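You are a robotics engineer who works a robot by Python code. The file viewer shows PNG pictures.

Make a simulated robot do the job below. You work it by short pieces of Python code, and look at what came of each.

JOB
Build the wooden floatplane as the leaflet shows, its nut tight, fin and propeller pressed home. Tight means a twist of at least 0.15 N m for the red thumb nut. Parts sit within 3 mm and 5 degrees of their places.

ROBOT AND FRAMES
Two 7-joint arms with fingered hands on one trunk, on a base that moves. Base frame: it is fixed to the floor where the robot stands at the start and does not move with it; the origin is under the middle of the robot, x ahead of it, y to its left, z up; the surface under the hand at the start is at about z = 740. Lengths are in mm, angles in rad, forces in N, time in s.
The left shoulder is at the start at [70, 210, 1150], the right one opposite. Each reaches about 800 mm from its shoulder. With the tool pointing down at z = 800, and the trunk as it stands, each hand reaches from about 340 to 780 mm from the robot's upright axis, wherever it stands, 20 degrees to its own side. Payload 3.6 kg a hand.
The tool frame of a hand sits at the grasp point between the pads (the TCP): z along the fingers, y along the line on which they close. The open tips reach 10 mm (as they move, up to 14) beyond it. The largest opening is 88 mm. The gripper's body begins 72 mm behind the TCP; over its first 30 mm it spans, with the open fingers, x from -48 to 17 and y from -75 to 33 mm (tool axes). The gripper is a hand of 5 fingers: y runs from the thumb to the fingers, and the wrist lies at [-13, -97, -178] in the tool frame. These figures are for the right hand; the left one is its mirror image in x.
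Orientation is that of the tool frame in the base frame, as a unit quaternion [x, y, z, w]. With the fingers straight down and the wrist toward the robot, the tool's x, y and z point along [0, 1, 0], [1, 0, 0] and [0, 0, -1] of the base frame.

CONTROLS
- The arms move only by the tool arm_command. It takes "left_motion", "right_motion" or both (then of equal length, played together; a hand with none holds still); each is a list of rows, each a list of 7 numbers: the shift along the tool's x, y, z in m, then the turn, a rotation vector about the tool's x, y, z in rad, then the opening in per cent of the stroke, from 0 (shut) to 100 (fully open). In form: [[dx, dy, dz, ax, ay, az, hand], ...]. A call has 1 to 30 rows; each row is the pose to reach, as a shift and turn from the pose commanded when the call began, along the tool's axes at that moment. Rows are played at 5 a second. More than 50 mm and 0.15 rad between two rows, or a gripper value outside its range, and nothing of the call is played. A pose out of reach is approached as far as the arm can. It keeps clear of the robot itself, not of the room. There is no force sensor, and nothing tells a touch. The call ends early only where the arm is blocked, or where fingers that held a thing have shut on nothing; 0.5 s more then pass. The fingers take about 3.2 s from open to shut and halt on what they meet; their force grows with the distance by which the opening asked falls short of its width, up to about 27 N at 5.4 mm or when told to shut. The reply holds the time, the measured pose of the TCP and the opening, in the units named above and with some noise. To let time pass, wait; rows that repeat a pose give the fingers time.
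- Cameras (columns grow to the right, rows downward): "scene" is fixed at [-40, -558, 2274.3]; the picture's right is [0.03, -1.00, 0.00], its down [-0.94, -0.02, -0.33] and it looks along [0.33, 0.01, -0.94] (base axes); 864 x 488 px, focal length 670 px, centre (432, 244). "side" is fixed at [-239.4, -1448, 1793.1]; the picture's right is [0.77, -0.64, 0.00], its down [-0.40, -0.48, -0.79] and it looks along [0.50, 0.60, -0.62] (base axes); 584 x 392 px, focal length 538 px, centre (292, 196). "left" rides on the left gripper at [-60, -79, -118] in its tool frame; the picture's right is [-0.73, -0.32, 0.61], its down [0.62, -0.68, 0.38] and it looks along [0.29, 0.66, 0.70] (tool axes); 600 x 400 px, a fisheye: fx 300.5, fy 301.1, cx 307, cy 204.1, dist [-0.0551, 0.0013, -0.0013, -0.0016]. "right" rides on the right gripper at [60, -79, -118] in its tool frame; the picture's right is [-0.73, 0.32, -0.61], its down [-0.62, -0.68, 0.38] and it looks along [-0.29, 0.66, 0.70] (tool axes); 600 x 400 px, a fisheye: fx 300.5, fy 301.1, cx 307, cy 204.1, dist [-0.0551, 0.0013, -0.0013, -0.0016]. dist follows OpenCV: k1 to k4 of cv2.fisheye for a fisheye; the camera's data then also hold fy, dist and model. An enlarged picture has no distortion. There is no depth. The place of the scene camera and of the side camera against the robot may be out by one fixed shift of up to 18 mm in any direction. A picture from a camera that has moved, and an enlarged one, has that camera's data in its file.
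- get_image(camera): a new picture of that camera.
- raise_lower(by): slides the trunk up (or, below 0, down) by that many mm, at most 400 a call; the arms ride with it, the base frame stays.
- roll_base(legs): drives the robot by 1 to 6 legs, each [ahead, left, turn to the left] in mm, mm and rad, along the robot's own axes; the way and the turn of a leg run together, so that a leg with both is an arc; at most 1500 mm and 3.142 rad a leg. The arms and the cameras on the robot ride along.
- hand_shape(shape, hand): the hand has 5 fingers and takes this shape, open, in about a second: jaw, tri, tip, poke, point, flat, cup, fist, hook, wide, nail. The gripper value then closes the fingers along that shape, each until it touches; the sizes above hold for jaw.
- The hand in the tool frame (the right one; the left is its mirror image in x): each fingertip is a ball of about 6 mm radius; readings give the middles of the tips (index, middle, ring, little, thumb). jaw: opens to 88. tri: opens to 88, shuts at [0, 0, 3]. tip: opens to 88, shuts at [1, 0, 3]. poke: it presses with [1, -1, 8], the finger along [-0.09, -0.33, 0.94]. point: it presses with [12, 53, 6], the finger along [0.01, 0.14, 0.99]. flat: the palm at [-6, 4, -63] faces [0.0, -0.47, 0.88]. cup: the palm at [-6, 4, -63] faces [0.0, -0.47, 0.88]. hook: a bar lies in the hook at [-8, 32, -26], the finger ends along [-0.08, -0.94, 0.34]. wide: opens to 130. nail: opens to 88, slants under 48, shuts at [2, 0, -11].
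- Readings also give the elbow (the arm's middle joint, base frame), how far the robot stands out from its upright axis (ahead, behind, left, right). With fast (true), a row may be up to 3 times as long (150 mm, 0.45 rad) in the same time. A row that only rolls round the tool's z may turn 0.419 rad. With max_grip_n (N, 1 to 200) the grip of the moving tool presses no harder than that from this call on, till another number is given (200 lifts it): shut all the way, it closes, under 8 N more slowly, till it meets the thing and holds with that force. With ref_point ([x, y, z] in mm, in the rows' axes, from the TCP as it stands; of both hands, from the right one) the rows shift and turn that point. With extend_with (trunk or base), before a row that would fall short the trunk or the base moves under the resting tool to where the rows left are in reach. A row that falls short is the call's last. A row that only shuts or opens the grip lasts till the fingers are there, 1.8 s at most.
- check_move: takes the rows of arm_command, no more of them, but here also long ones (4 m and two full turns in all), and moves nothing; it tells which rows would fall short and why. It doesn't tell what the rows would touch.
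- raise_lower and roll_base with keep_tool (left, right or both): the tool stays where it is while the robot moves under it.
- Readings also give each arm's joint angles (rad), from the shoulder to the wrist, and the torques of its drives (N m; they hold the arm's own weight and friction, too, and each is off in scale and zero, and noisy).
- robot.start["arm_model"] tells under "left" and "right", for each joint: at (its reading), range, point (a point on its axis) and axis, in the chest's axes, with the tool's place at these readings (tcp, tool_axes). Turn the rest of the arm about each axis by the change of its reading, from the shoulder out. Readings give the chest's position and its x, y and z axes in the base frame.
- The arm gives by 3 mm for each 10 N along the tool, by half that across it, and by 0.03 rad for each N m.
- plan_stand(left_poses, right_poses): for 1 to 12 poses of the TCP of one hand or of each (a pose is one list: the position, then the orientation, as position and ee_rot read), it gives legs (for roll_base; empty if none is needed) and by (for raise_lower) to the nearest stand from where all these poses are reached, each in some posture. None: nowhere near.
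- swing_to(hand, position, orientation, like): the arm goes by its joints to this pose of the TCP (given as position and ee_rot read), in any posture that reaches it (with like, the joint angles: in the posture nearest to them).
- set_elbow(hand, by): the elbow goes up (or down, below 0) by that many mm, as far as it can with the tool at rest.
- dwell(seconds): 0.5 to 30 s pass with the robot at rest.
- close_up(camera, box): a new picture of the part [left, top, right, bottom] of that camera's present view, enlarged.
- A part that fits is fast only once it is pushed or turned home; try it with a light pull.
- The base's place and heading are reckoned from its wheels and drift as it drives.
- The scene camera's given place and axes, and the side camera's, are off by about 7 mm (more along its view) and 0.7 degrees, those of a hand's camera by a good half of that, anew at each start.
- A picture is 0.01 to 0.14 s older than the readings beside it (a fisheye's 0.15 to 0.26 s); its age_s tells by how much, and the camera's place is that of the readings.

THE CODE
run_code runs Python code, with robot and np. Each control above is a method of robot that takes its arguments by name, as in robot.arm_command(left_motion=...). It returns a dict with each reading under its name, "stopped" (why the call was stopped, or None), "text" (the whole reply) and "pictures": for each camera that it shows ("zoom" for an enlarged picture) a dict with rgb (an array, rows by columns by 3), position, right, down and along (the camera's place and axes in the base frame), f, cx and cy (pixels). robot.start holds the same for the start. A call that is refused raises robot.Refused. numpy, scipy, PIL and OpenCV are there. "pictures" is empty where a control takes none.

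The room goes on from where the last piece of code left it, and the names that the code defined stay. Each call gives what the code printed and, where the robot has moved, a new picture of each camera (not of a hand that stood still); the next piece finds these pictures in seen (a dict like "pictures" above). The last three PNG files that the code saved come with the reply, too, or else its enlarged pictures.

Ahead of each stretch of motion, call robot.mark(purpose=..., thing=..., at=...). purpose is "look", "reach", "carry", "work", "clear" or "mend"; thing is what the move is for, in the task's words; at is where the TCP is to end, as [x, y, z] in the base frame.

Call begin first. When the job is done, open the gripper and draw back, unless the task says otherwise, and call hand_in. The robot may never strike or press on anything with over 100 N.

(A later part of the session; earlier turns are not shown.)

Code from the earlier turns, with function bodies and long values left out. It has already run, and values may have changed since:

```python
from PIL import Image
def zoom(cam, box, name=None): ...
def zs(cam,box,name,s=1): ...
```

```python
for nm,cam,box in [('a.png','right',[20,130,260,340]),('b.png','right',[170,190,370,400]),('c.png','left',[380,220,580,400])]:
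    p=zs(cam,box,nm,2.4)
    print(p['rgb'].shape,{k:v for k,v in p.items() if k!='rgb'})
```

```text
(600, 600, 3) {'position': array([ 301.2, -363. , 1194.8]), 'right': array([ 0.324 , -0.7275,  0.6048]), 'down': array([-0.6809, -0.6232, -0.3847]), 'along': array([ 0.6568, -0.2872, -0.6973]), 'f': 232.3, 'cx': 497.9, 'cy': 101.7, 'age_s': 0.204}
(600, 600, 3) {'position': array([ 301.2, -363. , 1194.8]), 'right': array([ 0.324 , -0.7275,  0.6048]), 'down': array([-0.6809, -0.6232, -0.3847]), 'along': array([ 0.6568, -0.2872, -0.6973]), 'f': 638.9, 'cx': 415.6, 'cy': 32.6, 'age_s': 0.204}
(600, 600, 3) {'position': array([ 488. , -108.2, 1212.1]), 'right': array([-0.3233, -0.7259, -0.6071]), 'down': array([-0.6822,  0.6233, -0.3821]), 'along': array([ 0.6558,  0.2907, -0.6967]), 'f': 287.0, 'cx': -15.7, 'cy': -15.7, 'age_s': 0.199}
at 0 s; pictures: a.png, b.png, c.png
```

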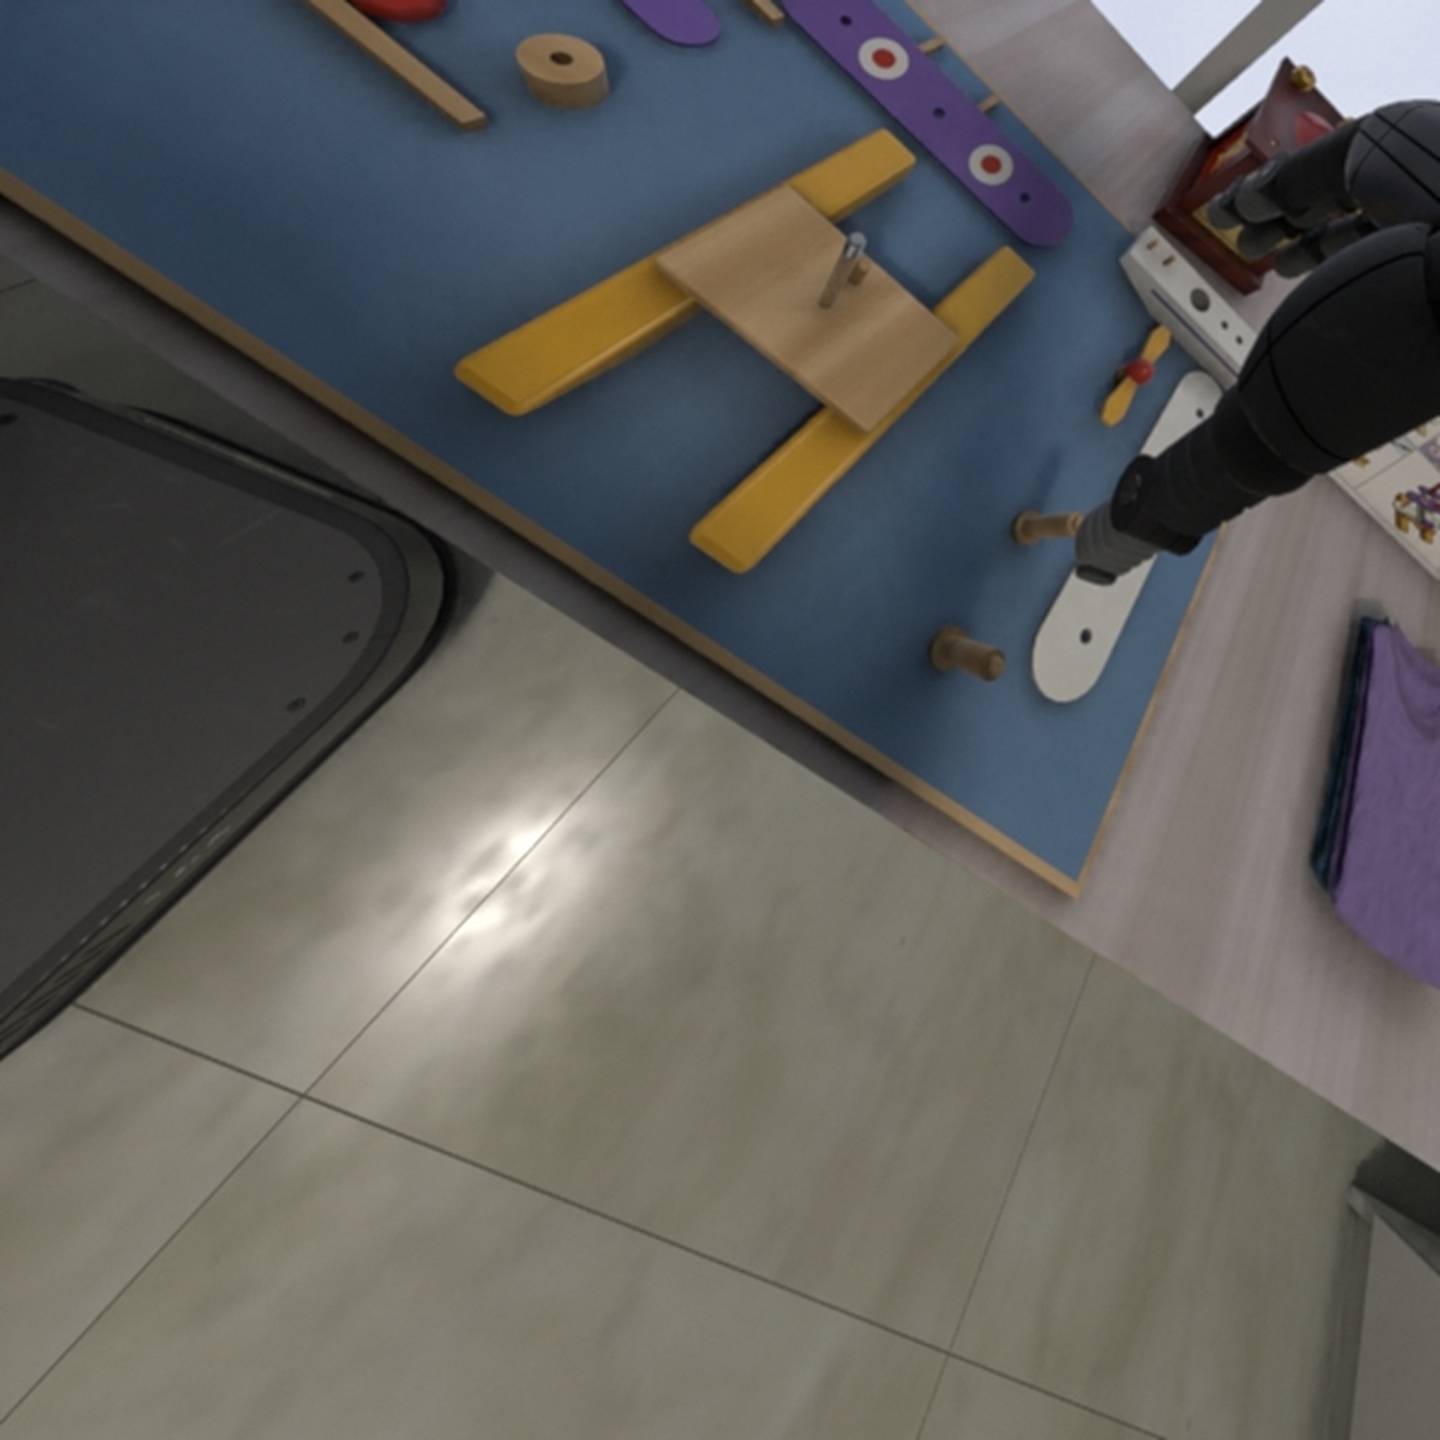

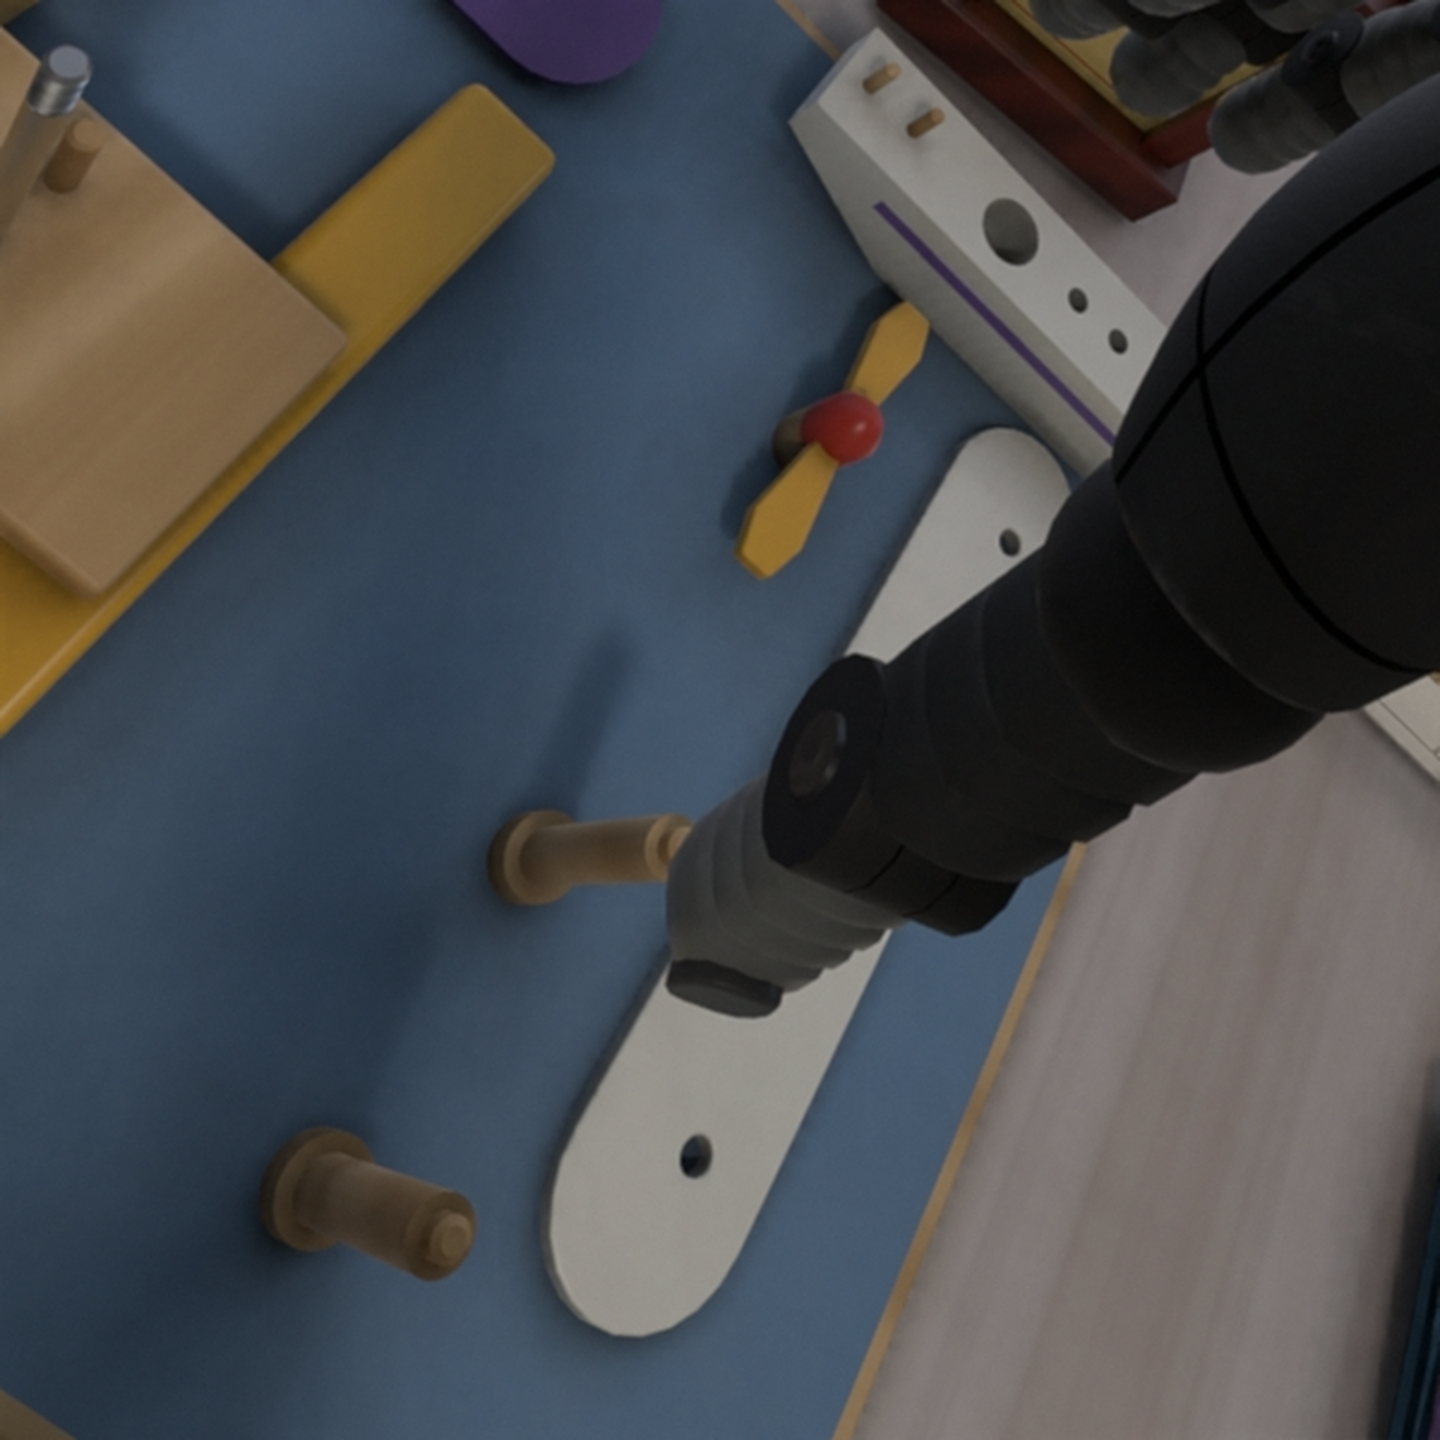

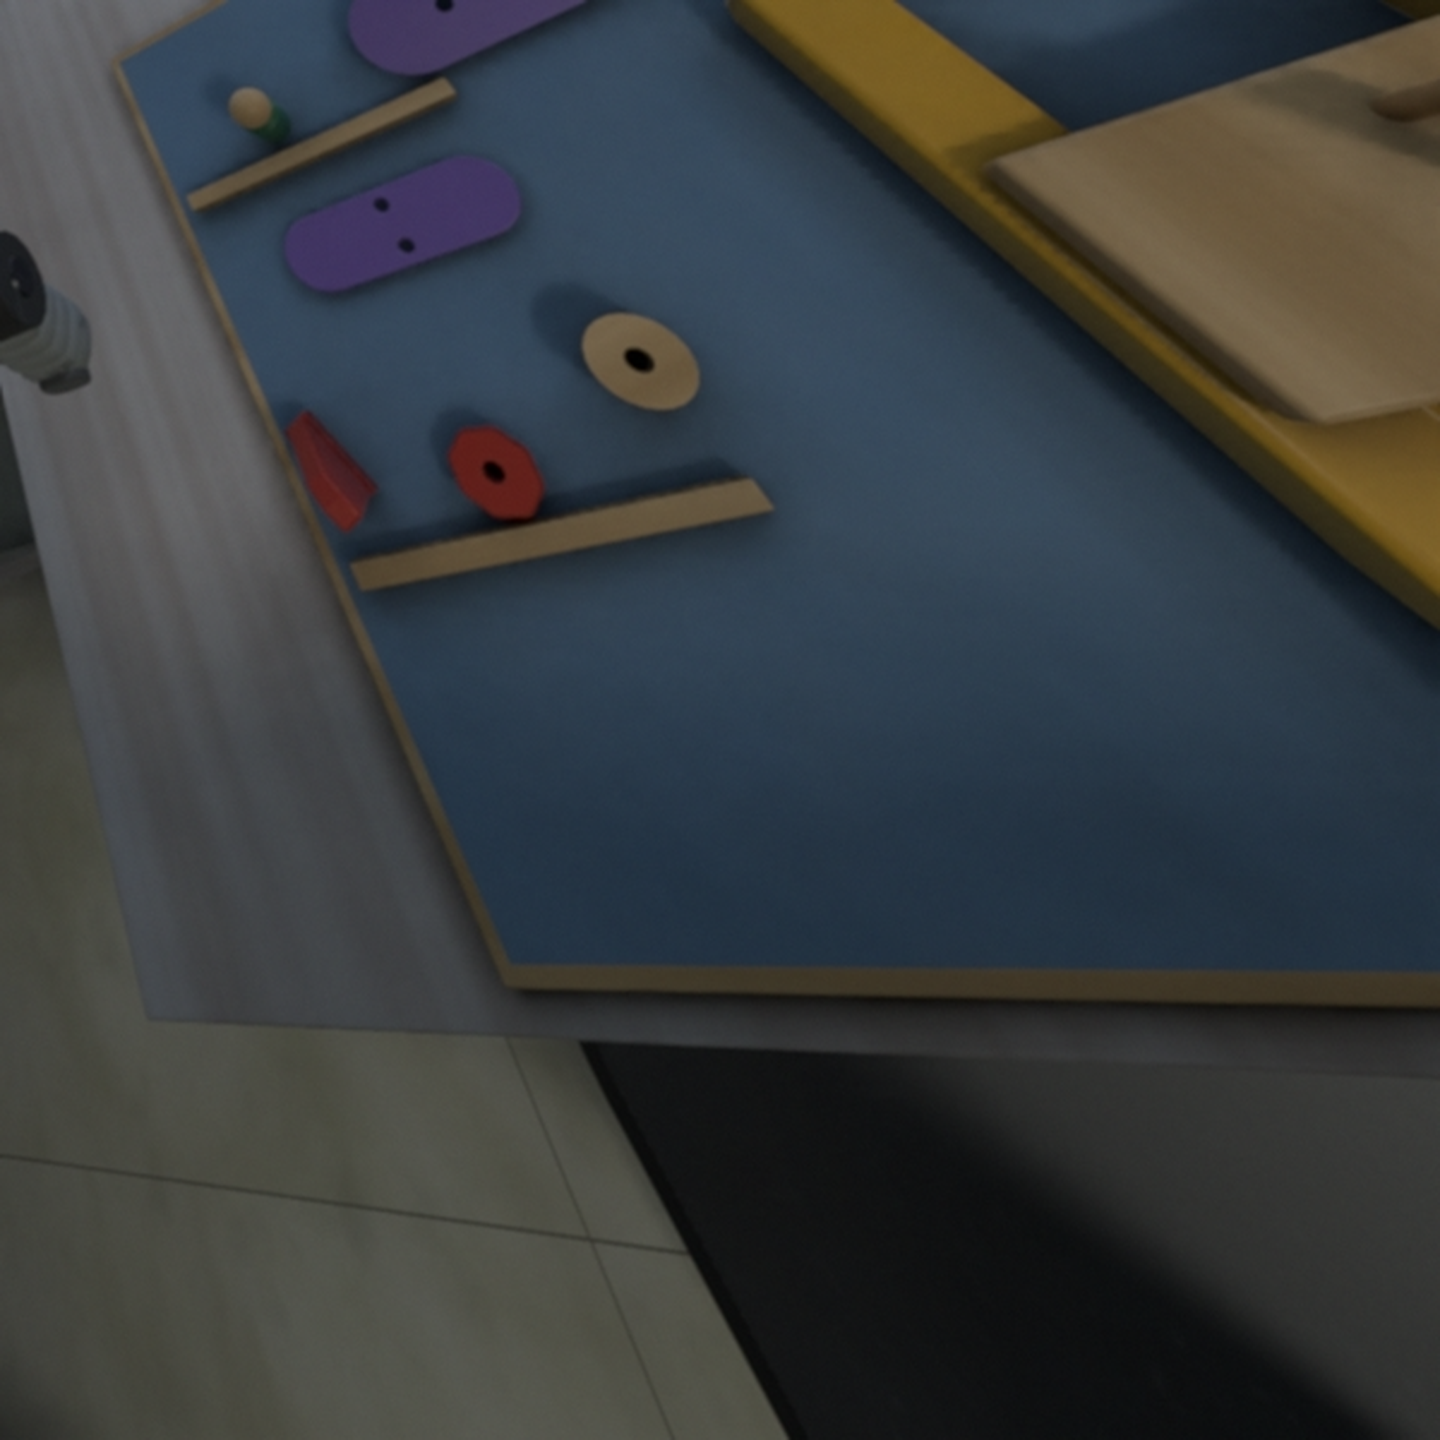

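```python
r=robot.get_image(camera='right'); print(r.keys()); print(r['text'][:600])
print({k:v for k,v in r['pictures']['right'].items() if k!='rgb'})
for i in range(5):
    r=robot.close_up(camera='right',box=[250,150,350,250]); p=r['pictures']['zoom']
    print(r.get('clock'),p['position'],p['right'],p['along'],p['f'],p['cx'],p['cy'],p['rgb'].shape)
print(r['text'])
for c in ['scene','side','left','right']:
    print(c,{k:v for k,v in robot.start['pictures'][c].items() if k!='rgb'})
import time,os; print(os.listdir('.'))
```

```text
dict_keys(['stopped', 'text', 'taken', 'pictures'])
taken
{'position': array([ 301.2, -363. , 1194.8]), 'right': array([ 0.324 , -0.7275,  0.6048]), 'down': array([-0.6809, -0.6232, -0.3847]), 'along': array([ 0.6568, -0.2872, -0.6973]), 'f': 300.5, 'cx': 307.0, 'cy': 204.1, 'fy': 301.1, 'dist': array([-0.0551,  0.0013, -0.0013, -0.0016]), 'model': 'fisheye', 'age_s': 0.204}
None [ 301.2 -363.  1194.8] [ 0.324  -0.7275  0.6048] [ 0.6568 -0.2872 -0.6973] 1759.1 342.9 324.7 (600, 600, 3)
None [ 301.2 -363.  1194.8] [ 0.324  -0.7275  0.6048] [ 0.6568 -0.2872 -0.6973] 1759.1 342.9 324.7 (600, 600, 3)
None [ 301.2 -363.  1194.8] [ 0.324  -0.7275  0.6048] [ 0.6568 -0.2872 -0.6973] 1759.1 342.9 324.7 (600, 600, 3)
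None [ 301.2 -363.  1194.8] [ 0.324  -0.7275  0.6048] [ 0.6568 -0.2872 -0.6973] 1759.1 342.9 324.7 (600, 600, 3)
None [ 301.2 -363.  1194.8] [ 0.324  -0.7275  0.6048] [ 0.6568 -0.2872 -0.6973] 1759.1 342.9 324.7 (600, 600, 3)
5.85 times; it has an f, cx and cy of its own
scene {'position': array([ -40. , -558. , 2274.3]), 'right': array([ 0.0262, -0.9997,  0.    ]), 'down': array([-0.9433, -0.0247, -0.3311]), 'along': array([ 0.331 ,  0.0087, -0.9436]), 'f': 670.4, 'cx': 432.0, 'cy': 244.0, 'age_s': 0.093}
side {'position': array([ -239.4, -1448. ,  1793.1]), 'right': array([ 0.7679, -0.6406,  0.    ]), 'down': array([-0.3966, -0.4754, -0.7853]), 'along': array([ 0.503 ,  0.603 , -0.6192]), 'f': 538.5, 'cx': 292.0, 'cy': 196.0, 'age_s': 0.103}
left {'position': array([ 488. , -108.2, 1212.1]), 'right': array([-0.3233, -0.7259, -0.6071]), 'down': array([-0.6822,  0.6233, -0.3821]), 'along': array([ 0.6558,  0.2907, -0.6967]), 'f': 300.5, 'cx': 307.0, 'cy': 204.1, 'fy': 301.1, 'dist': array([-0.0551,  0.0013, -0.0013, -0.0016]), 'model': 'fisheye', 'age_s': 0.199}
right {'position': array([ 301.2, -363. , 1194.8]), 'right': array([ 0.324 , -0.7275,  0.6048]), 'down': array([-0.6809, -0.6232, -0.3847]), 'along': array([ 0.6568, -0.2872, -0.6973]), 'f': 300.5, 'cx': 307.0, 'cy': 204.1, 'fy': 301.1, 'dist': array([-0.0551,  0.0013, -0.0013, -0.0016]), 'model': 'fisheye', 'age_s': 0.204}
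['leaf2.png', 'now.json', '.link', 'leaf.png', '.new', 'a.png', '.mark', 'c.png', '.shown', 'printed.txt', 'pics', 'b.png']
at 0 s; pictures: 019_zoom.png, 020_zoom.png, 021_zoom.png
```

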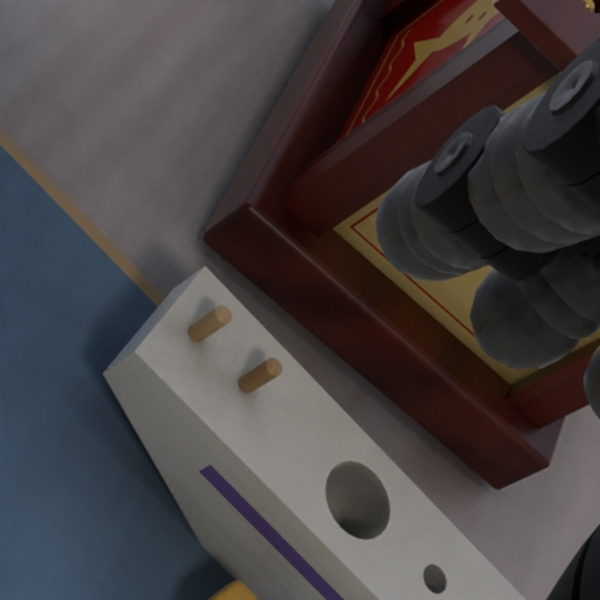

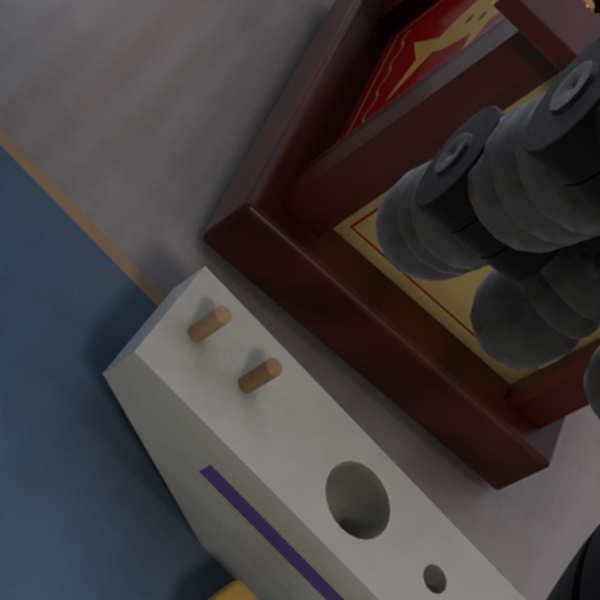

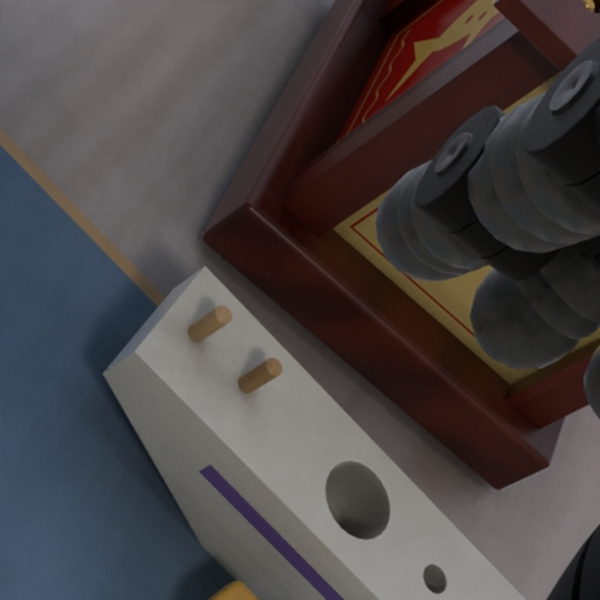

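```python
lib=r'''
import numpy as np, cv2
from PIL import Image
from scipy.spatial.transform import Rotation as Rot, Slerp
from scipy.optimize import least_squares
from scipy.ndimage import map_coordinates, gaussian_filter, gaussian_filter1d
np.set_printoptions(precision=2,suppress=True,linewidth=170)
A=lambda *a: np.array(a[0] if len(a)==1 else a,float)
def unit(v): v=A(v); return v/np.linalg.norm(v)
if 'CAL' not in globals(): CAL={c:np.zeros(6) for c in ['scene','side','left','right']}
def nompose(p):
    M=np.stack([p['right'],p['down'],p['along']],1); u,s,vt=np.linalg.svd(M)
    return A(p['position']),u@vt
def campose(p,cal=None):
    if 'pose' in p and cal is None: return p['pose']
    c,R=nompose(p); d=CAL[p['cam']] if cal is None else cal
    return c+R@d[:3], R@Rot.from_rotvec(d[3:]).as_matrix()
def proj(p,P,pose=None):
    c,R=pose or campose(p); Q=(A(P)-c)@R
    if p.get('model')=='fisheye':
        r=np.hypot(Q[...,0],Q[...,1]); th=np.arctan2(r,Q[...,2]); k=p['dist']
        td=th*(1+k[0]*th**2+k[1]*th**4+k[2]*th**6+k[3]*th**8)
        return np.stack([p['f']*td*Q[...,0]/r+p['cx'],p['fy']*td*Q[...,1]/r+p['cy']],-1)
    return np.stack([p['f']*Q[...,0]/Q[...,2]+p['cx'],p['f']*Q[...,1]/Q[...,2]+p['cy']],-1)
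def camdir(p,uv):
    uv=A(uv)
    if p.get('model')=='fisheye':
        K=np.array([[p['f'],0,p['cx']],[0,p['fy'],p['cy']],[0,0,1]])
        x=cv2.fisheye.undistortPoints(uv.reshape(1,1,2),K,A(p['dist']))[0,0]; return unit([x[0],x[1],1])
    return unit([(uv[0]-p['cx'])/p['f'],(uv[1]-p['cy'])/p['f'],1])
def ray(p,uv):
    c,R=campose(p); return c,R@camdir(p,uv)
def onz(p,uv,z):
    c,d=ray(p,uv); return c+d*(z-c[2])/d[2]
def onplane(p,uv,P0,n):
    c,d=ray(p,uv); return c+d*((A(P0)-c)@n)/(d@n)
def tri(rays):
    M=np.zeros((3,3));b=np.zeros(3)
    for c,d in rays:
        Q=np.eye(3)-np.outer(d,d);M+=Q;b+=Q@c
    P=np.linalg.solve(M,b)
    return P,A([np.linalg.norm(np.cross(P-c,d)) for c,d in rays])
def raw(cam):
    p=dict(robot.get_image(camera=cam)['pictures'][cam]);p['cam']=cam;return p
def zoom(cam,box):
    p=dict(robot.close_up(camera=cam,box=[float(b) for b in box])['pictures']['zoom']);p['cam']=cam;return p
RAW={}
def shot(cam,P,k=6,rp=None):
    if cam in('scene','side'):
        if cam not in RAW: RAW[cam]=raw(cam)
        rp=RAW[cam]
    elif rp is None: rp=raw(cam)
    H,W=rp['rgb'].shape[:2]; u,v=proj(rp,P)
    if cam in('scene','side'): w,h=W/k/2,H/k/2
    else:
        c,R=campose(rp); ct=unit(A(P)-c)@R[:,2]
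        w=h=max(300/k*ct**2.2,12)
    if not(-5<u<W+5 and -5<v<H+5): return None
    u=min(max(u,w),W-w); v=min(max(v,h),H-h)
    return zoom(cam,[round(u-w),round(v-h),round(u+w),round(v+h)])
def basis(n):
    n=unit(n); a=A(0,-1,0) if abs(n[1])<.9 else A(1,0,0)
    e1=unit(a-n*(a@n)); return e1,np.cross(e1,n)
def samp(p,uv,sig=0.8):
    key='_g%.1f'%sig
    if key not in p: p[key]=gaussian_filter(p['rgb'].astype(np.float32),(sig,sig,0))
    return np.stack([map_coordinates(p[key][...,i],[uv[...,1]-.5,uv[...,0]-.5],order=1,mode='nearest') for i in range(3)],-1)
def circ3(P,r,n=(0,0,1),N=72):
    e1,e2=basis(n);t=np.arange(N)*2*np.pi/N
    return A(P)+r*(np.outer(np.cos(t),e1)+np.outer(np.sin(t),e2))
def fitcirc(p,P,r,n=(0,0,1),search=3.0,fixr=False,band=0.9,N=72):
    """circle in the plane through P; returns centre on that plane, radius, inlier share"""
    P=A(P);e1,e2=basis(n);t=np.arange(N)*2*np.pi/N
    D=np.outer(np.cos(t),e1)+np.outer(np.sin(t),e2)
    if search>0:
        g=np.arange(-search,search+.01,0.3);gx,gy=np.meshgrid(g,g)
        C=P+gx.reshape(-1,1)*e1+gy.reshape(-1,1)*e2; best=None
        for rr in ([r] if fixr else [r-.6,r,r+.6]):
            a=samp(p,proj(p,C[:,None]+D[::2]*(rr-.6)));b=samp(p,proj(p,C[:,None]+D[::2]*(rr+.6)))
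            s=np.sqrt(np.linalg.norm(a-b,axis=-1)).mean(1);i=s.argmax()
            if best is None or s[i]>best[0]: best=(s[i],C[i],rr)
        P,r=best[1],best[2]
    for it in range(2):
        rs=np.linspace(r-band,r+band,41)
        I=samp(p,proj(p,P+D[:,None]*rs[None,:,None]))
        G=np.linalg.norm(gaussian_filter1d(I,3,axis=1,order=1,mode='nearest'),axis=-1)
        j=G.argmax(1);w=G.max(1);w=np.minimum(w/np.median(w),1)*((j>2)&(j<38))
        xy=np.stack([np.cos(t),np.sin(t)],1)*rs[j][:,None]
        f=lambda q:w*(np.linalg.norm(xy-q[:2],axis=1)-(r if fixr else q[2]))
        s=least_squares(f,[0,0,r],loss='cauchy',f_scale=.12);q=s.x
        P=P+q[0]*e1+q[1]*e2
        inl=np.mean((abs(s.fun)<.25)&(w>.3))
        if not fixr:r=q[2]
    return P,r,inl
def crop(p,P,mm,size=240,curves=(),pts=(),label=None,uv=None):
    c,R=campose(p);P=A(P)
    if uv is None: uv=proj(p,P)
    e1,e2=basis(P-c); s=max(np.linalg.norm(proj(p,P+e)-proj(p,P)) for e in(e1,e2))*mm
    k=size/(2*s); M=np.array([[k,0,size/2-.5-k*(uv[0]-.5)],[0,k,size/2-.5-k*(uv[1]-.5)]])
    im=cv2.warpAffine(p['rgb'],M,(size,size),flags=cv2.INTER_CUBIC)
    im=bright(im)
    T=lambda Q:(proj(p,Q)-uv)*k+size/2-.5
    draw(im,[T(c) for c in curves],[T(q) for q in pts])
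    if label: cv2.putText(im,label,(3,14),0,.45,(255,255,0),1,cv2.LINE_AA)
    return im
def bright(im):
    hi=max(np.percentile(im,99.5),60); return (255*np.clip(im/hi*.95,0,1)**.8).astype(np.uint8)
COLS=[(0,255,0),(255,60,60),(0,220,255),(255,255,0),(255,0,255)]
def draw(im,curves=(),pts=()):
    for i,cv in enumerate(curves):
        for q in cv:
            if np.all(np.abs(q)<1e4): cv2.circle(im,(int(q[0]*16),int(q[1]*16)),9,COLS[i%5],-1,cv2.LINE_AA,4)
    for i,q in enumerate(pts):
        if np.all(np.abs(q)<1e4): cv2.drawMarker(im,(int(round(q[0])),int(round(q[1]))),COLS[i%5],0,9,1)
def mont(ims,name,cols=6):
    h=max(i.shape[0] for i in ims);w=max(i.shape[1] for i in ims);cols=min(cols,len(ims));rows=-(-len(ims)//cols)
    M=np.zeros((rows*h,cols*w,3),np.uint8)
    for i,im in enumerate(ims): M[i//cols*h:i//cols*h+im.shape[0],i%cols*w:i%cols*w+im.shape[1]]=im
    Image.fromarray(M).save(name)
def view(p,P,mm,size=480,up=(0,0,1),curves=(),pts=(),label=None):
    """upright virtual camera looking straight at P; returns image and its camera dict"""
    c,R=campose(p);P=A(P);z=unit(P-c);x=unit(np.cross(z,A(up)));y=np.cross(z,x);V=np.stack([x,y,z],1)
    f=size/2/mm*np.linalg.norm(P-c);g=(np.arange(size)+.5-size/2)/f;gx,gy=np.meshgrid(g,g)
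    uv=(proj(p,c+100*(gx[...,None]*x+gy[...,None]*y+z))-.5).astype(np.float32)
    rgb=cv2.remap(p['rgb'],uv[...,0],uv[...,1],cv2.INTER_CUBIC)
    v=dict(pose=(c,V),f=f,cx=size/2,cy=size/2,rgb=rgb,cam=p['cam'],src=p)
    im=bright(rgb);draw(im,[proj(v,q)-.5 for q in curves],[proj(v,q)-.5 for q in pts])
    if label: cv2.putText(im,label,(3,14),0,.45,(255,255,0),1,cv2.LINE_AA)
    return im,v
def blank(): Image.new('RGB',(8,8)).save('z.png')
'''
open('lib.py','w').write(lib); exec(lib)
# rough points from the enlarged pictures
sb=zoom('scene',[170,150,390,290]); sc=zoom('scene',[340,170,520,340]); da=zoom('side',[160,125,300,219]); db=zoom('side',[205,185,375,299])
rough={'uwL':(sb,(788,263),da,(995,342),4.5),'uwC':(sb,(1036,301),da,(1154,497),4.7),'uwR':(sb,(1285,340),da,(1325,665),4.5),
'rdL':(sb,(887,278),da,(1058,403),9),'rdR':(sb,(1185,325),da,(1255,596),9),
'tpF':(sb,(535,421),da,(654,318),4),'tpN':(sb,(519,473),da,(591,338),4),'nut':(sb,(403,681),da,(293,376),4),'spc':(sb,(599,641),da,(458,432),4.8),
'rod':(sb,(1073,656),da,(682,449),3.2),'dow':(sb,(1113,665),da,(774,637),3.5),
'fuC':(sc,(815,135),db,(1083,190),12.5),'fuD':(sc,(890,147),db,(1146,250),4.8),'fuR':(sc,(936,154),db,(1186,287),4.8),
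'lwF':(sc,(946,323),db,(1034,480),4.8),'lwR':(sc,(915,521),db,(769,597),4.8),'lwD':(sc,(868,514),db,(731,556),4.8),'lwN':(sc,(882,728),db,(487,722),4.8),
'stF':(sc,(715,584),db,(430,329),3.2),'stN':(sc,(684,760),db,(194,424),3.2),'head':(sb,(476,219),da,(785,116),11),
'pin1':(sc,(662,97),db,(960,43),2),'pin2':(sc,(708,104),db,(996,76),2)}
PT={};RAD={}
for k,(p,a,q,b,r) in rough.items():
    PT[k],e=tri([ray(p,A(a)/1.8),ray(q,A(b)/2.6)]);RAD[k]=r;print(k,PT[k],e)
blank()
```

```text
uwL [ 633.25 -170.43  747.02] [10.24 10.24]
uwC [ 619.69 -270.2   747.25] [10.56 10.56]
uwR [ 606.1  -369.71  746.99] [10.95 10.95]
rdL [ 628.1  -210.28  746.79] [10.43 10.43]
rdR [ 611.36 -329.91  747.21] [10.94 10.94]
tpF [567.25 -74.45 735.69] [9.55 9.55]
tpN [545.34 -70.75 735.51] [9.59 9.59]
nut [455.32 -39.2  744.11] [8.96 8.96]
spc [ 469.18 -116.41  757.52] [9.16 9.16]
rod [ 427.59 -318.45  878.91] [8.8 8.8]
dow [ 449.16 -320.99  805.9 ] [9.46 9.46]
fuC [ 621.18 -558.52  775.01] [11.73 11.73]
fuD [ 616.3  -594.09  774.46] [11.85 11.85]
fuR [ 613.46 -615.88  774.31] [11.96 11.96]
lwF [ 542.62 -622.7   736.37] [11.7 11.7]
lwR [ 443.84 -608.92  735.91] [11.2 11.2]
lwD [ 446.61 -586.95  735.82] [11.1 11.1]
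lwN [ 344.63 -594.77  734.87] [10.55 10.55]
stF [ 385.43 -518.66  820.1 ] [9.6 9.6]
stN [ 306.22 -507.51  819.52] [8.91 8.91]
head [636.37 -53.53 774.41] [9.75 9.75]
pin1 [ 631.62 -485.91  789.14] [10.77 10.77]
pin2 [ 628.54 -507.65  789.4 ] [10.82 10.82]
at 0 s; pictures: z.png
```

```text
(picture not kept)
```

```python
OBS=[] # (view id, cam, nominal pose, name, camera-frame direction)
ims=[]
def addobs(vid,p,name,P,w=1):
    OBS.append(dict(v=vid,cam=p['cam'],nom=nompose(p),name=name,d=camdir(p,proj(p,P)),w=w))
use=['uwL','uwC','uwR','rdL','rdR','tpF','tpN','nut','spc','fuC','fuD','fuR','lwF','lwR','lwD','lwN','head']
for k in use:
    p,a,q,b,r=rough[k]
    for cam,pp,uv in(('scene',p,A(a)/1.8),('side',q,A(b)/2.6)):
        P=onz(pp,uv,PT[k][2]); s=shot(cam,P)
        n=(0,0,1) if k!='head' else campose(s)[0]-P
        Q,rr,inl=fitcirc(s,P,r,n,search=1.2)
        addobs(cam,s,k,Q); ims.append(crop(s,Q,rr*1.7,130,[circ3(Q,rr,n,24)],label='%s %.2f %.1f'%(k,rr,inl)))
mont(ims,'a.png',10)
rp=raw('right');lp=raw('left');ims=[]
hr={'right':{'uwL':(148,101),'uwC':(181,138),'uwR':(217,181),'rdL':(161,116),'rdR':(202,163),'nut':(41,118),'spc':(67,132),'fuC':(309,234),'fuD':(322,248),'fuR':(330,256),'lwN':(257,382),'head':(116,59),'tpF':(93,96),'tpN':(84,100)},
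'left':{'uwL':(486,219),'uwC':(534,184),'uwR':(571,152),'rdL':(506,205),'rdR':(557,163),'nut':(478,368),'spc':(518,328),'tpF':(463,294),'tpN':(468,307),'head':(423,262)}}
for cam,pp in(('right',rp),('left',lp)):
    for k,uv in hr[cam].items():
        P=onz(pp,A(uv)+.5,PT[k][2]+12); s=shot(cam,P,rp=pp)
        n=(0,0,1) if k!='head' else campose(s)[0]-P
        Q,rr,inl=fitcirc(s,P,RAD[k],n,search=5)
        addobs(cam+'0',s,k,Q); ims.append(crop(s,Q,rr*1.7,130,[circ3(Q,rr,n,24)],label='%s %.2f %.1f'%(k,rr,inl)))
        print(cam,k,s['f'],proj(s,Q),Q)
mont(ims,'b.png',10)
```

```text
right uwL 1639.1 [344.25 341.48] [ 644.71 -165.03  759.02]
right uwC 1675.1 [333.34 332.16] [ 630.4  -267.45  759.25]
right uwR 1744.9 [330.12 301.01] [ 616.2  -369.32  758.99]
right rdL 1673.0 [333.61 331.92] [ 638.91 -205.81  758.79]
right rdR 1710.4 [333.05 320.16] [ 621.71 -328.77  759.21]
right nut 1497.3 [310.14 304.55] [461.4  -30.32 756.11]
right spc 1500.8 [333.23 327.65] [ 475.6  -109.94  769.52]
right fuC 1749.6 [299.96 289.12] [ 631.54 -561.73  787.01]
right fuD 1761.5 [294.65 279.38] [ 626.87 -598.33  786.46]
right fuR 1733.3 [289.26 275.14] [ 623.84 -620.68  786.31]
right lwN 1766.3 [309.5 395.2] [ 348.29 -602.97  746.87]
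right head 1571.7 [334.41 329.52] [647.34 -44.31 787.26]
right tpF 1520.2 [336.47 323.27] [576.52 -66.31 747.69]
right tpN 1488.8 [336.49 331.45] [554.16 -62.91 747.51]
left uwL 1666.5 [262.58 291.01] [ 641.76 -179.15  759.02]
left uwC 1624.8 [250.89 313.76] [ 628.6  -281.04  759.25]
left uwR 1525.5 [263.04 310.58] [ 615.75 -383.14  758.99]
left rdL 1708.2 [264.08 298.17] [ 636.74 -220.07  758.79]
left rdR 1562.2 [260.36 322.96] [ 620.98 -342.26  759.21]
left nut 1664.4 [250.01 254.61] [457.14 -47.7  756.11]
left spc 1506.0 [254.83 268.63] [ 471.83 -126.42  769.52]
left tpF 1608.7 [254.14 267.34] [572.93 -81.63 747.69]
left tpN 1604.7 [255.41 264.03] [550.54 -78.53 747.51]
left head 1673.0 [262.11 276.59] [643.84 -58.71 786.56]
at 0 s; pictures: a.png, b.png
```

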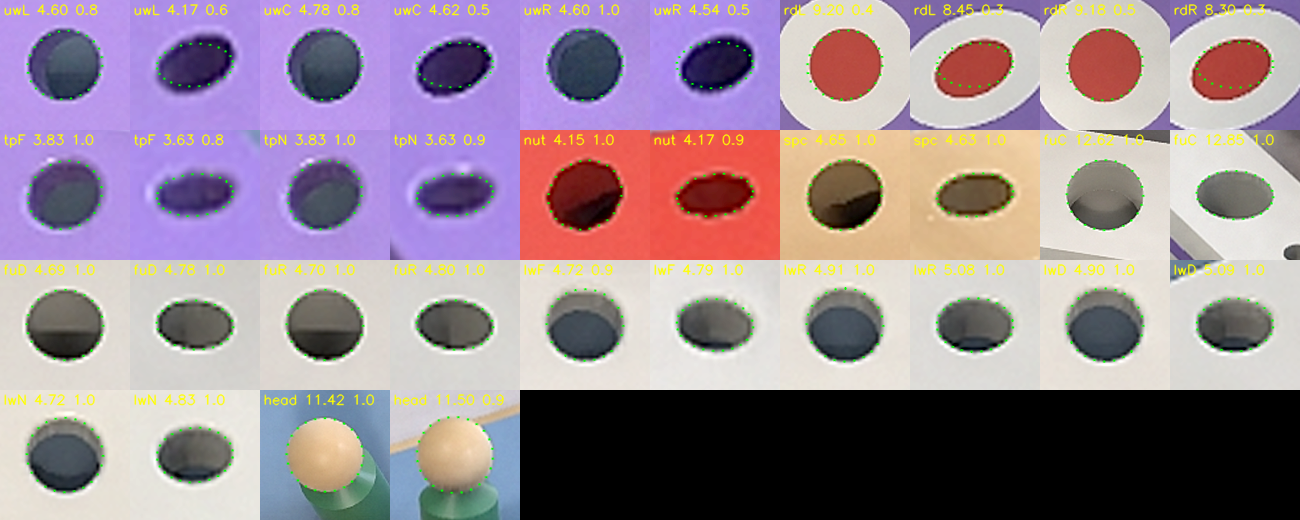

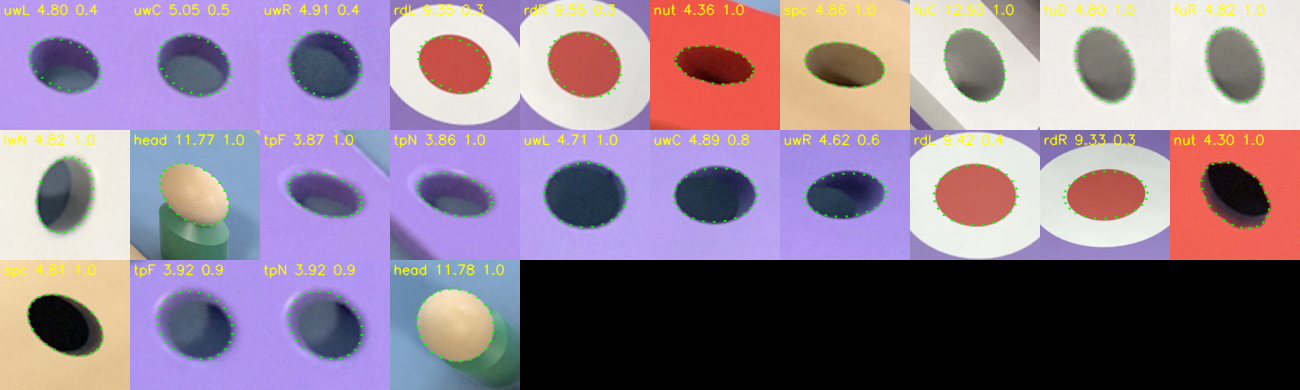

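```python
ax=unit(PT['uwL']-PT['uwR']); ax[2]=0; ax=unit(ax); fw=np.cross(ax,[0,0,1]); print(ax,fw,np.degrees(np.arctan2(fw[1],fw[0])))
p,a,q,b,r=rough['rdR']; P=onz(q,A(b)/2.6,747); s=shot('side',P)
for t in range(6,26,2):
    n=A(0,0,1)*np.cos(np.radians(t))-fw*np.sin(np.radians(t))
    print(t,fitcirc(s,P,18,n,search=1.5)[1:],end=' | ')
blank()
```

```text
[0.13 0.99 0.  ] [ 0.99 -0.13  0.  ] -7.757732433163818
6 (np.float64(17.13360726740346), np.float64(0.3194444444444444)) | 8 (np.float64(16.911622332370616), np.float64(0.2916666666666667)) | 10 (np.float64(17.994941882961168), np.float64(0.16666666666666666)) | 12 (np.float64(17.970368292110145), np.float64(0.2361111111111111)) | 14 (np.float64(18.506071295203505), np.float64(0.4027777777777778)) | 16 (np.float64(18.328922172416632), np.float64(0.6666666666666666)) | 18 (np.float64(18.158379692758853), np.float64(1.0)) | 20 (np.float64(18.150297708182574), np.float64(0.6666666666666666)) | 22 (np.float64(18.219059388041888), np.float64(0.375)) | 24 (np.float64(18.050415727693313), np.float64(0.3888888888888889)) |
at 0 s; pictures: z.png
```

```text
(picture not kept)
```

```python
t=np.radians(18.2); nUW=A(0,0,1)*np.cos(t)-fw*np.sin(t)
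NRM={k:nUW for k in['uwL','uwC','uwR','rdL','rdR']}
RAD.update(rdL=18.4,rdR=18.4,uwL=4.75,uwR=4.75,uwC=5,tpF=3.85,tpN=3.85,nut=4.3,spc=4.8,fuC=12.8,fuD=4.8,fuR=4.8,lwR=5,lwD=5,lwF=4.8,lwN=4.8,head=11.6)
for o in OBS:
    if o['name'] in NRM:
        c,R=o['nom'];d=R@o['d'];z=PT[o['name']][2]+(12 if o['cam'] in('left','right') else 0);P=c+d*(z-c[2])/d[2]
        s=shot(o['cam'],P,rp={'left':lp,'right':rp}.get(o['cam']))
        Q,rr,inl=fitcirc(s,P,RAD[o['name']],nUW,search=2);o['d']=camdir(s,proj(s,Q));print(o['cam'],o['name'],round(rr,2),round(inl,2),end=' | ')
lib2=r'''
LEVEL=[['lwF','lwR','lwD','lwN'],['fuC','fuD','fuR'],['uwL','uwC','uwR'],['tpF','tpN']]
VP={}
def bundle(verbose=True,st=0.35,sr=0.002):
    cams=list(CAL);cnt={}
    for o in OBS: cnt[o['name']]=cnt.get(o['name'],0)+1
    names=[n for n in cnt if cnt[n]>1];ob=[o for o in OBS if o['name'] in names]
    views=sorted({o['v'] for o in ob if o['cam'] in('left','right')})
    ci=np.array([cams.index(o['cam']) for o in ob]);ni=np.array([names.index(o['name']) for o in ob])
    vi=np.array([views.index(o['v']) if o['v'] in views else len(views) for o in ob])
    C=A([o['nom'][0] for o in ob]);R=A([o['nom'][1] for o in ob]);D=A([o['d'] for o in ob]);W=A([o['w'] for o in ob])
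    E=A([basis(d) for d in D]);sig=np.where(ci<2,0.12,0.1)
    tc=np.tile(A(0,0,152),(len(ob),1))
    def un(x): return x[:24].reshape(4,6),x[24:24+6*len(views)].reshape(-1,6),x[24+6*len(views):].reshape(-1,3)
    def res(x):
        cal,vp,P=un(x);v=np.vstack([vp,np.zeros(6)])[vi]
        Q=np.einsum('ni,nij->nj',P[ni]-C,R)
        Q=Rot.from_rotvec(-v[:,3:]).apply(Q-v[:,:3]-tc)+tc
        Q=Rot.from_rotvec(-cal[ci,3:]).apply(Q-cal[ci,:3])
        return np.einsum('nkj,nj->nk',E,Q)
    def f(x):
        cal,vp,P=un(x);e=res(x)*(W/sig)[:,None];e=e/(1+(e/3)**2)**.25
        out=[e.ravel(),(cal/A([[12]*3+[.008]*3]*2+[[2.5]*3+[.0045]*3]*2)).ravel(),(vp/A([st]*3+[sr]*3)).ravel()]
        for g in LEVEL:
            z=A([P[names.index(n),2] for n in g if n in names])
            if len(z)>1: out.append((z-z.mean())/.15)
        return np.concatenate(out)
    x0=np.concatenate([A([CAL[c] for c in cams]).ravel(),A([VP.get(v,np.zeros(6)) for v in views]).ravel(),A([PT[n] for n in names]).ravel()])
    s=least_squares(f,x0,x_scale='jac');cal,vp,P=un(s.x)
    sd=un(np.sqrt(np.diag(np.linalg.pinv(s.jac.T@s.jac,rcond=1e-15))))
    for i,c in enumerate(cams): CAL[c]=cal[i].copy()
    for i,n in enumerate(names): PT[n]=P[i].copy()
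    for i,v in enumerate(views): VP[v]=vp[i].copy()
    e=np.linalg.norm(res(s.x),axis=1)
    if verbose:
        for i,c in enumerate(cams): print(c,cal[i,:3],np.degrees(cal[i,3:]),'sd',sd[0][i,:3])
        for i,v in list(enumerate(views))[-8:]: print(v,vp[i,:3],vp[i,3:]*1000,end=';')
        print('\nrms',np.sqrt((e**2).mean()).round(3),'bad',[(o['v'],o['name'],round(float(x),2)) for o,x in zip(ob,e) if x>.35],'sdP',sd[2].mean(0))
'''
open('lib2.py','w').write(lib2);exec(lib2);print();bundle()
for k,(p,a,q,b,r) in rough.items():
    if k not in use: PT[k],e=tri([ray(p,A(a)/1.8),ray(q,A(b)/2.6)]);print(k,PT[k],e)
    else: print(k,PT[k])
for a,b in [('lwF','lwN'),('uwL','uwR'),('lwR','lwD'),('fuR','fuD'),('tpF','tpN'),('fuR','fuC')]: print(a,b,np.linalg.norm(PT[a]-PT[b]))
blank()
```

```text
scene uwL 4.46 1.0 | side uwL 4.43 1.0 | scene uwC 4.66 1.0 | side uwC 4.62 0.96 | scene uwR 4.46 1.0 | side uwR 4.45 1.0 | scene rdL 18.0 1.0 | side rdL 18.19 0.92 | scene rdR 17.97 1.0 | side rdR 18.14 0.99 | right uwL 4.6 1.0 | right uwC 4.78 1.0 | right uwR 4.56 1.0 | right rdL 18.57 1.0 | right rdR 18.48 1.0 | left uwL 4.59 1.0 | left uwC 4.8 1.0 | left uwR 4.6 1.0 | left rdL 18.52 1.0 | left rdR 18.49 1.0 | 
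scene [ -5.88  -5.52 -13.27] [ 0.58  0.48 -0.37] sd [3.71 3.55 6.67]
side [  3.08 -14.26   7.89] [ 0.05 -0.34  0.22] sd [4.37 3.39 7.92]
left [ 0.47  2.03 -0.32] [0.12 0.14 0.18] sd [1.95 1.91 1.95]
right [1.44 0.14 1.26] [-0.07  0.28 -0.2 ] sd [1.81 1.94 1.8 ]
left0 [ 0.01  0.04 -0.01] [0.6  0.43 0.61];right0 [0.03 0.   0.02] [-0.23  0.84 -0.68];
rms 0.042 bad [] sdP [2.4  2.33 3.18]
uwL [ 633.92 -176.69  773.78]
uwC [ 620.78 -275.1   773.77]
uwR [ 607.61 -373.52  773.67]
rdL [ 628.66 -216.07  773.84]
rdR [ 612.9  -334.19  773.72]
tpF [567.8  -82.2  763.15]
tpN [546.22 -79.12 763.14]
nut [456.42 -49.05 772.71]
spc [ 470.17 -124.83  785.54]
rod [ 430.57 -323.18  903.69] [0.01 0.01]
dow [ 451.69 -326.26  832.47] [0.05 0.05]
fuC [ 623.51 -560.16  800.74]
fuD [ 618.78 -595.58  800.65]
fuR [ 615.85 -617.24  800.67]
lwF [ 544.91 -625.05  764.74]
lwR [ 446.61 -611.92  764.76]
lwD [ 449.49 -590.26  764.76]
lwN [ 348.32 -598.75  764.75]
stF [ 388.93 -522.26  847.11] [0.2 0.2]
stN [ 310.31 -511.89  847.22] [0.38 0.38]
head [636.39 -60.43 800.46]
pin1 [ 633.67 -488.06  814.81] [0.63 0.63]
pin2 [ 630.65 -509.62  815.13] [0.66 0.66]
lwF lwN 198.34359001788465
uwL uwR 198.58154519284275
lwR lwD 21.841799026682885
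fuR fuD 21.863126915625326
tpF tpN 21.802584168458022
fuR fuC 57.596677215557925
at 0 s; pictures: z.png
```

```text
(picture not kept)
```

```python
lib2=lib2.replace("        return np.concatenate(out)","        for a,b,d,sg in DIST:\n            if a in names and b in names: out.append([(np.linalg.norm(P[names.index(a)]-P[names.index(b)])-d)/sg])\n        return np.concatenate(out)").replace("VP={}","VP={};DIST=[('lwF','lwN',200,.15),('uwL','uwR',200,.15)]")
open('lib2.py','w').write(lib2);exec(lib2);bundle()
for k,(p,a,q,b,r) in rough.items():
    if k not in use: PT[k],e=tri([ray(p,A(a)/1.8),ray(q,A(b)/2.6)])
    print(k,PT[k],end='; ')
dc=zoom('side',[170,155,285,232])
def T2(n,p,a,q,b):
    P,e=tri([ray(p,A(a)/1.8),ray(q,A(b)/2.6)]);print(n,P,e[0].round(2));return P
def zat(p,uv,xy):
    c,d=ray(p,uv);t=((A(xy)[:2]-c[:2])@d[:2])/(d[:2]@d[:2]);return (c+t*d)
print()
T2('mat corner',sb,(374,30),da,(936,47))
T2('deck FL',sb,(942,620),da,(718,577)); T2('deck NL',sb,(896,815),da,(477,662))
T2('fus tail far top',sc,(648,67),db,(997,39));T2('fus tail near top',sc,(633,149),db,(889,80))
T2('fus nose far top',sc,(1089,134),db,(1371,384));T2('fus nose near top',sc,(1079,218),db,(1260,437));T2('fus nose near bot',sc,(1071,254),db,(1255,535))
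T2('bar1 end top',sb,(719,338),da,(866,355));T2('bar2 end top',sb,(602,766),da,(342,535))
T2('prop tipF',sc,(786,226),db,(968,264));T2('prop tipN',sc,(750,437),db,(690,384))
print('rod foot',zat(dc,A(734,513)/2.6,PT['rod']),'dow foot',zat(dc,A(819,483)/2.6,PT['dow']))
def ortho(p,C,w,h,z,yaw=0,s=4,n=None):
    u=A(np.cos(yaw),np.sin(yaw),0);v=A(-np.sin(yaw),np.cos(yaw),0)
    if n is not None: u=unit(np.cross(v,n))
    a=(np.arange(int(w*s))+.5)/s-w/2;b=(np.arange(int(h*s))+.5)/s-h/2;ga,gb=np.meshgrid(a,b)
    uv=(proj(p,A(C[0],C[1],z)-ga[...,None]*v-gb[...,None]*u)-.5).astype(np.float32)
    im=bright(cv2.remap(p['rgb'],uv[...,0],uv[...,1],cv2.INTER_CUBIC))
    for i in range(-int(w/20),int(w/20)+1):
        for j in range(-int(h/20),int(h/20)+1):
            cv2.circle(im,(int((w/2+10*i)*s),int((h/2+10*j)*s)),2 if i%5==0 and j%5==0 else 0,(0,255,0),-1)
    return im
def elev(p,C,w,z0,z1,s=4,n=None):
    c,R=campose(p);d=A(C[0]-c[0],C[1]-c[1],0) if n is None else -A(n);x=unit(np.cross(d,[0,0,1]))
    a=(np.arange(int(w*s))+.5)/s-w/2;b=z1-(np.arange(int((z1-z0)*s))+.5)/s;ga,gb=np.meshgrid(a,b)
    uv=(proj(p,A(C[0],C[1],0)+ga[...,None]*x+gb[...,None]*A(0,0,1))-.5).astype(np.float32)
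    im=bright(cv2.remap(p['rgb'],uv[...,0],uv[...,1],cv2.INTER_CUBIC))
    for z in range(int(z0/10+1)*10,int(z1),10):
        cv2.putText(im,str(z),(0,int((z1-z)*s)+4),0,.35,(255,255,0),1,cv2.LINE_AA)
        for i in range(-int(w/20),int(w/20)+1): cv2.circle(im,(int((w/2+10*i)*s),int((z1-z)*s)),1,(0,255,0),-1)
    return im
YAW=np.arctan2(*(PT['lwF']-PT['lwN'])[1::-1]);print(np.degrees(YAW))
mont([ortho(shot('scene',PT['lwR'],3.5),PT['lwR'],300,80,PT['lwR'][2],YAW+np.pi/2),ortho(shot('scene',PT['fuD'],6),PT['fuR'],300,80,PT['fuR'][2],YAW),ortho(shot('scene',PT['uwC'],6),PT['uwC'],320,80,PT['uwC'][2],YAW,n=nUW)],'a.png',1)
```

```text
scene [ -4.59  -4.54 -21.82] [ 0.61  0.51 -0.38] sd [3.35 3.47 2.07]
side [  5.12 -12.    -2.46] [ 0.04 -0.33  0.21] sd [4.07 2.83 2.23]
left [-0.34  2.25  0.58] [0.14 0.09 0.17] sd [1.83 1.89 1.81]
right [1.54 0.85 1.41] [-0.07  0.31 -0.2 ] sd [1.81 1.85 1.79]
left0 [-0.01  0.04  0.01] [0.69 0.35 0.58];right0 [0.03 0.02 0.03] [-0.16  0.9  -0.69];
rms 0.042 bad [] sdP [2.05 1.93 1.84]
uwL [ 636.17 -176.04  770.33]; uwC [ 622.95 -275.17  770.31]; uwR [ 609.7  -374.32  770.22]; rdL [ 630.88 -215.7   770.38]; rdR [ 615.01 -334.7   770.27]; tpF [569.55 -80.84 759.57]; tpN [547.8  -77.74 759.57]; nut [457.31 -47.47 769.22]; spc [ 471.16 -123.8   782.16]; rod [ 431.23 -323.56  901.21]; dow [ 452.54 -326.69  829.46]; fuC [ 625.7  -562.38  797.56]; fuD [ 620.93 -598.07  797.47]; fuR [ 617.98 -619.9   797.5 ]; lwF [ 546.56 -627.75  761.23]; lwR [ 447.46 -614.53  761.27]; lwD [ 450.35 -592.71  761.26]; lwN [ 348.39 -601.25  761.26]; stF [ 389.3  -524.16  844.22]; stN [ 310.08 -513.7   844.32]; head [638.66 -58.89 797.17]; pin1 [ 635.93 -489.73  811.71]; pin2 [ 632.89 -511.45  812.04]; 
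mat corner [744.23   8.93 750.56] 0.83
deck FL [ 478.83 -256.02  798.05] 0.13
deck NL [ 401.99 -246.45  798.81] 0.37
fus tail far top [ 658.92 -482.1   797.08] 0.23
fus tail near top [ 615.09 -476.76  798.37] 0.26
fus nose far top [ 630.   -691.7   798.11] 0.53
fus nose near top [ 586.6  -686.89  797.92] 0.84
fus nose near bot [ 586.24 -687.17  756.12] 0.06
bar1 end top [ 604.   -151.01  766.95] 0.57
bar2 end top [ 426.8  -126.1   765.74] 0.39
prop tipF [ 586.32 -550.03  779.47] 0.07
prop tipN [ 480.04 -536.33  778.4 ] 0.51
rod foot [ 430.93 -323.38  800.04] dow foot [ 452.37 -326.59  799.95]
-7.6172555422476265
at 0 s; pictures: a.png
```

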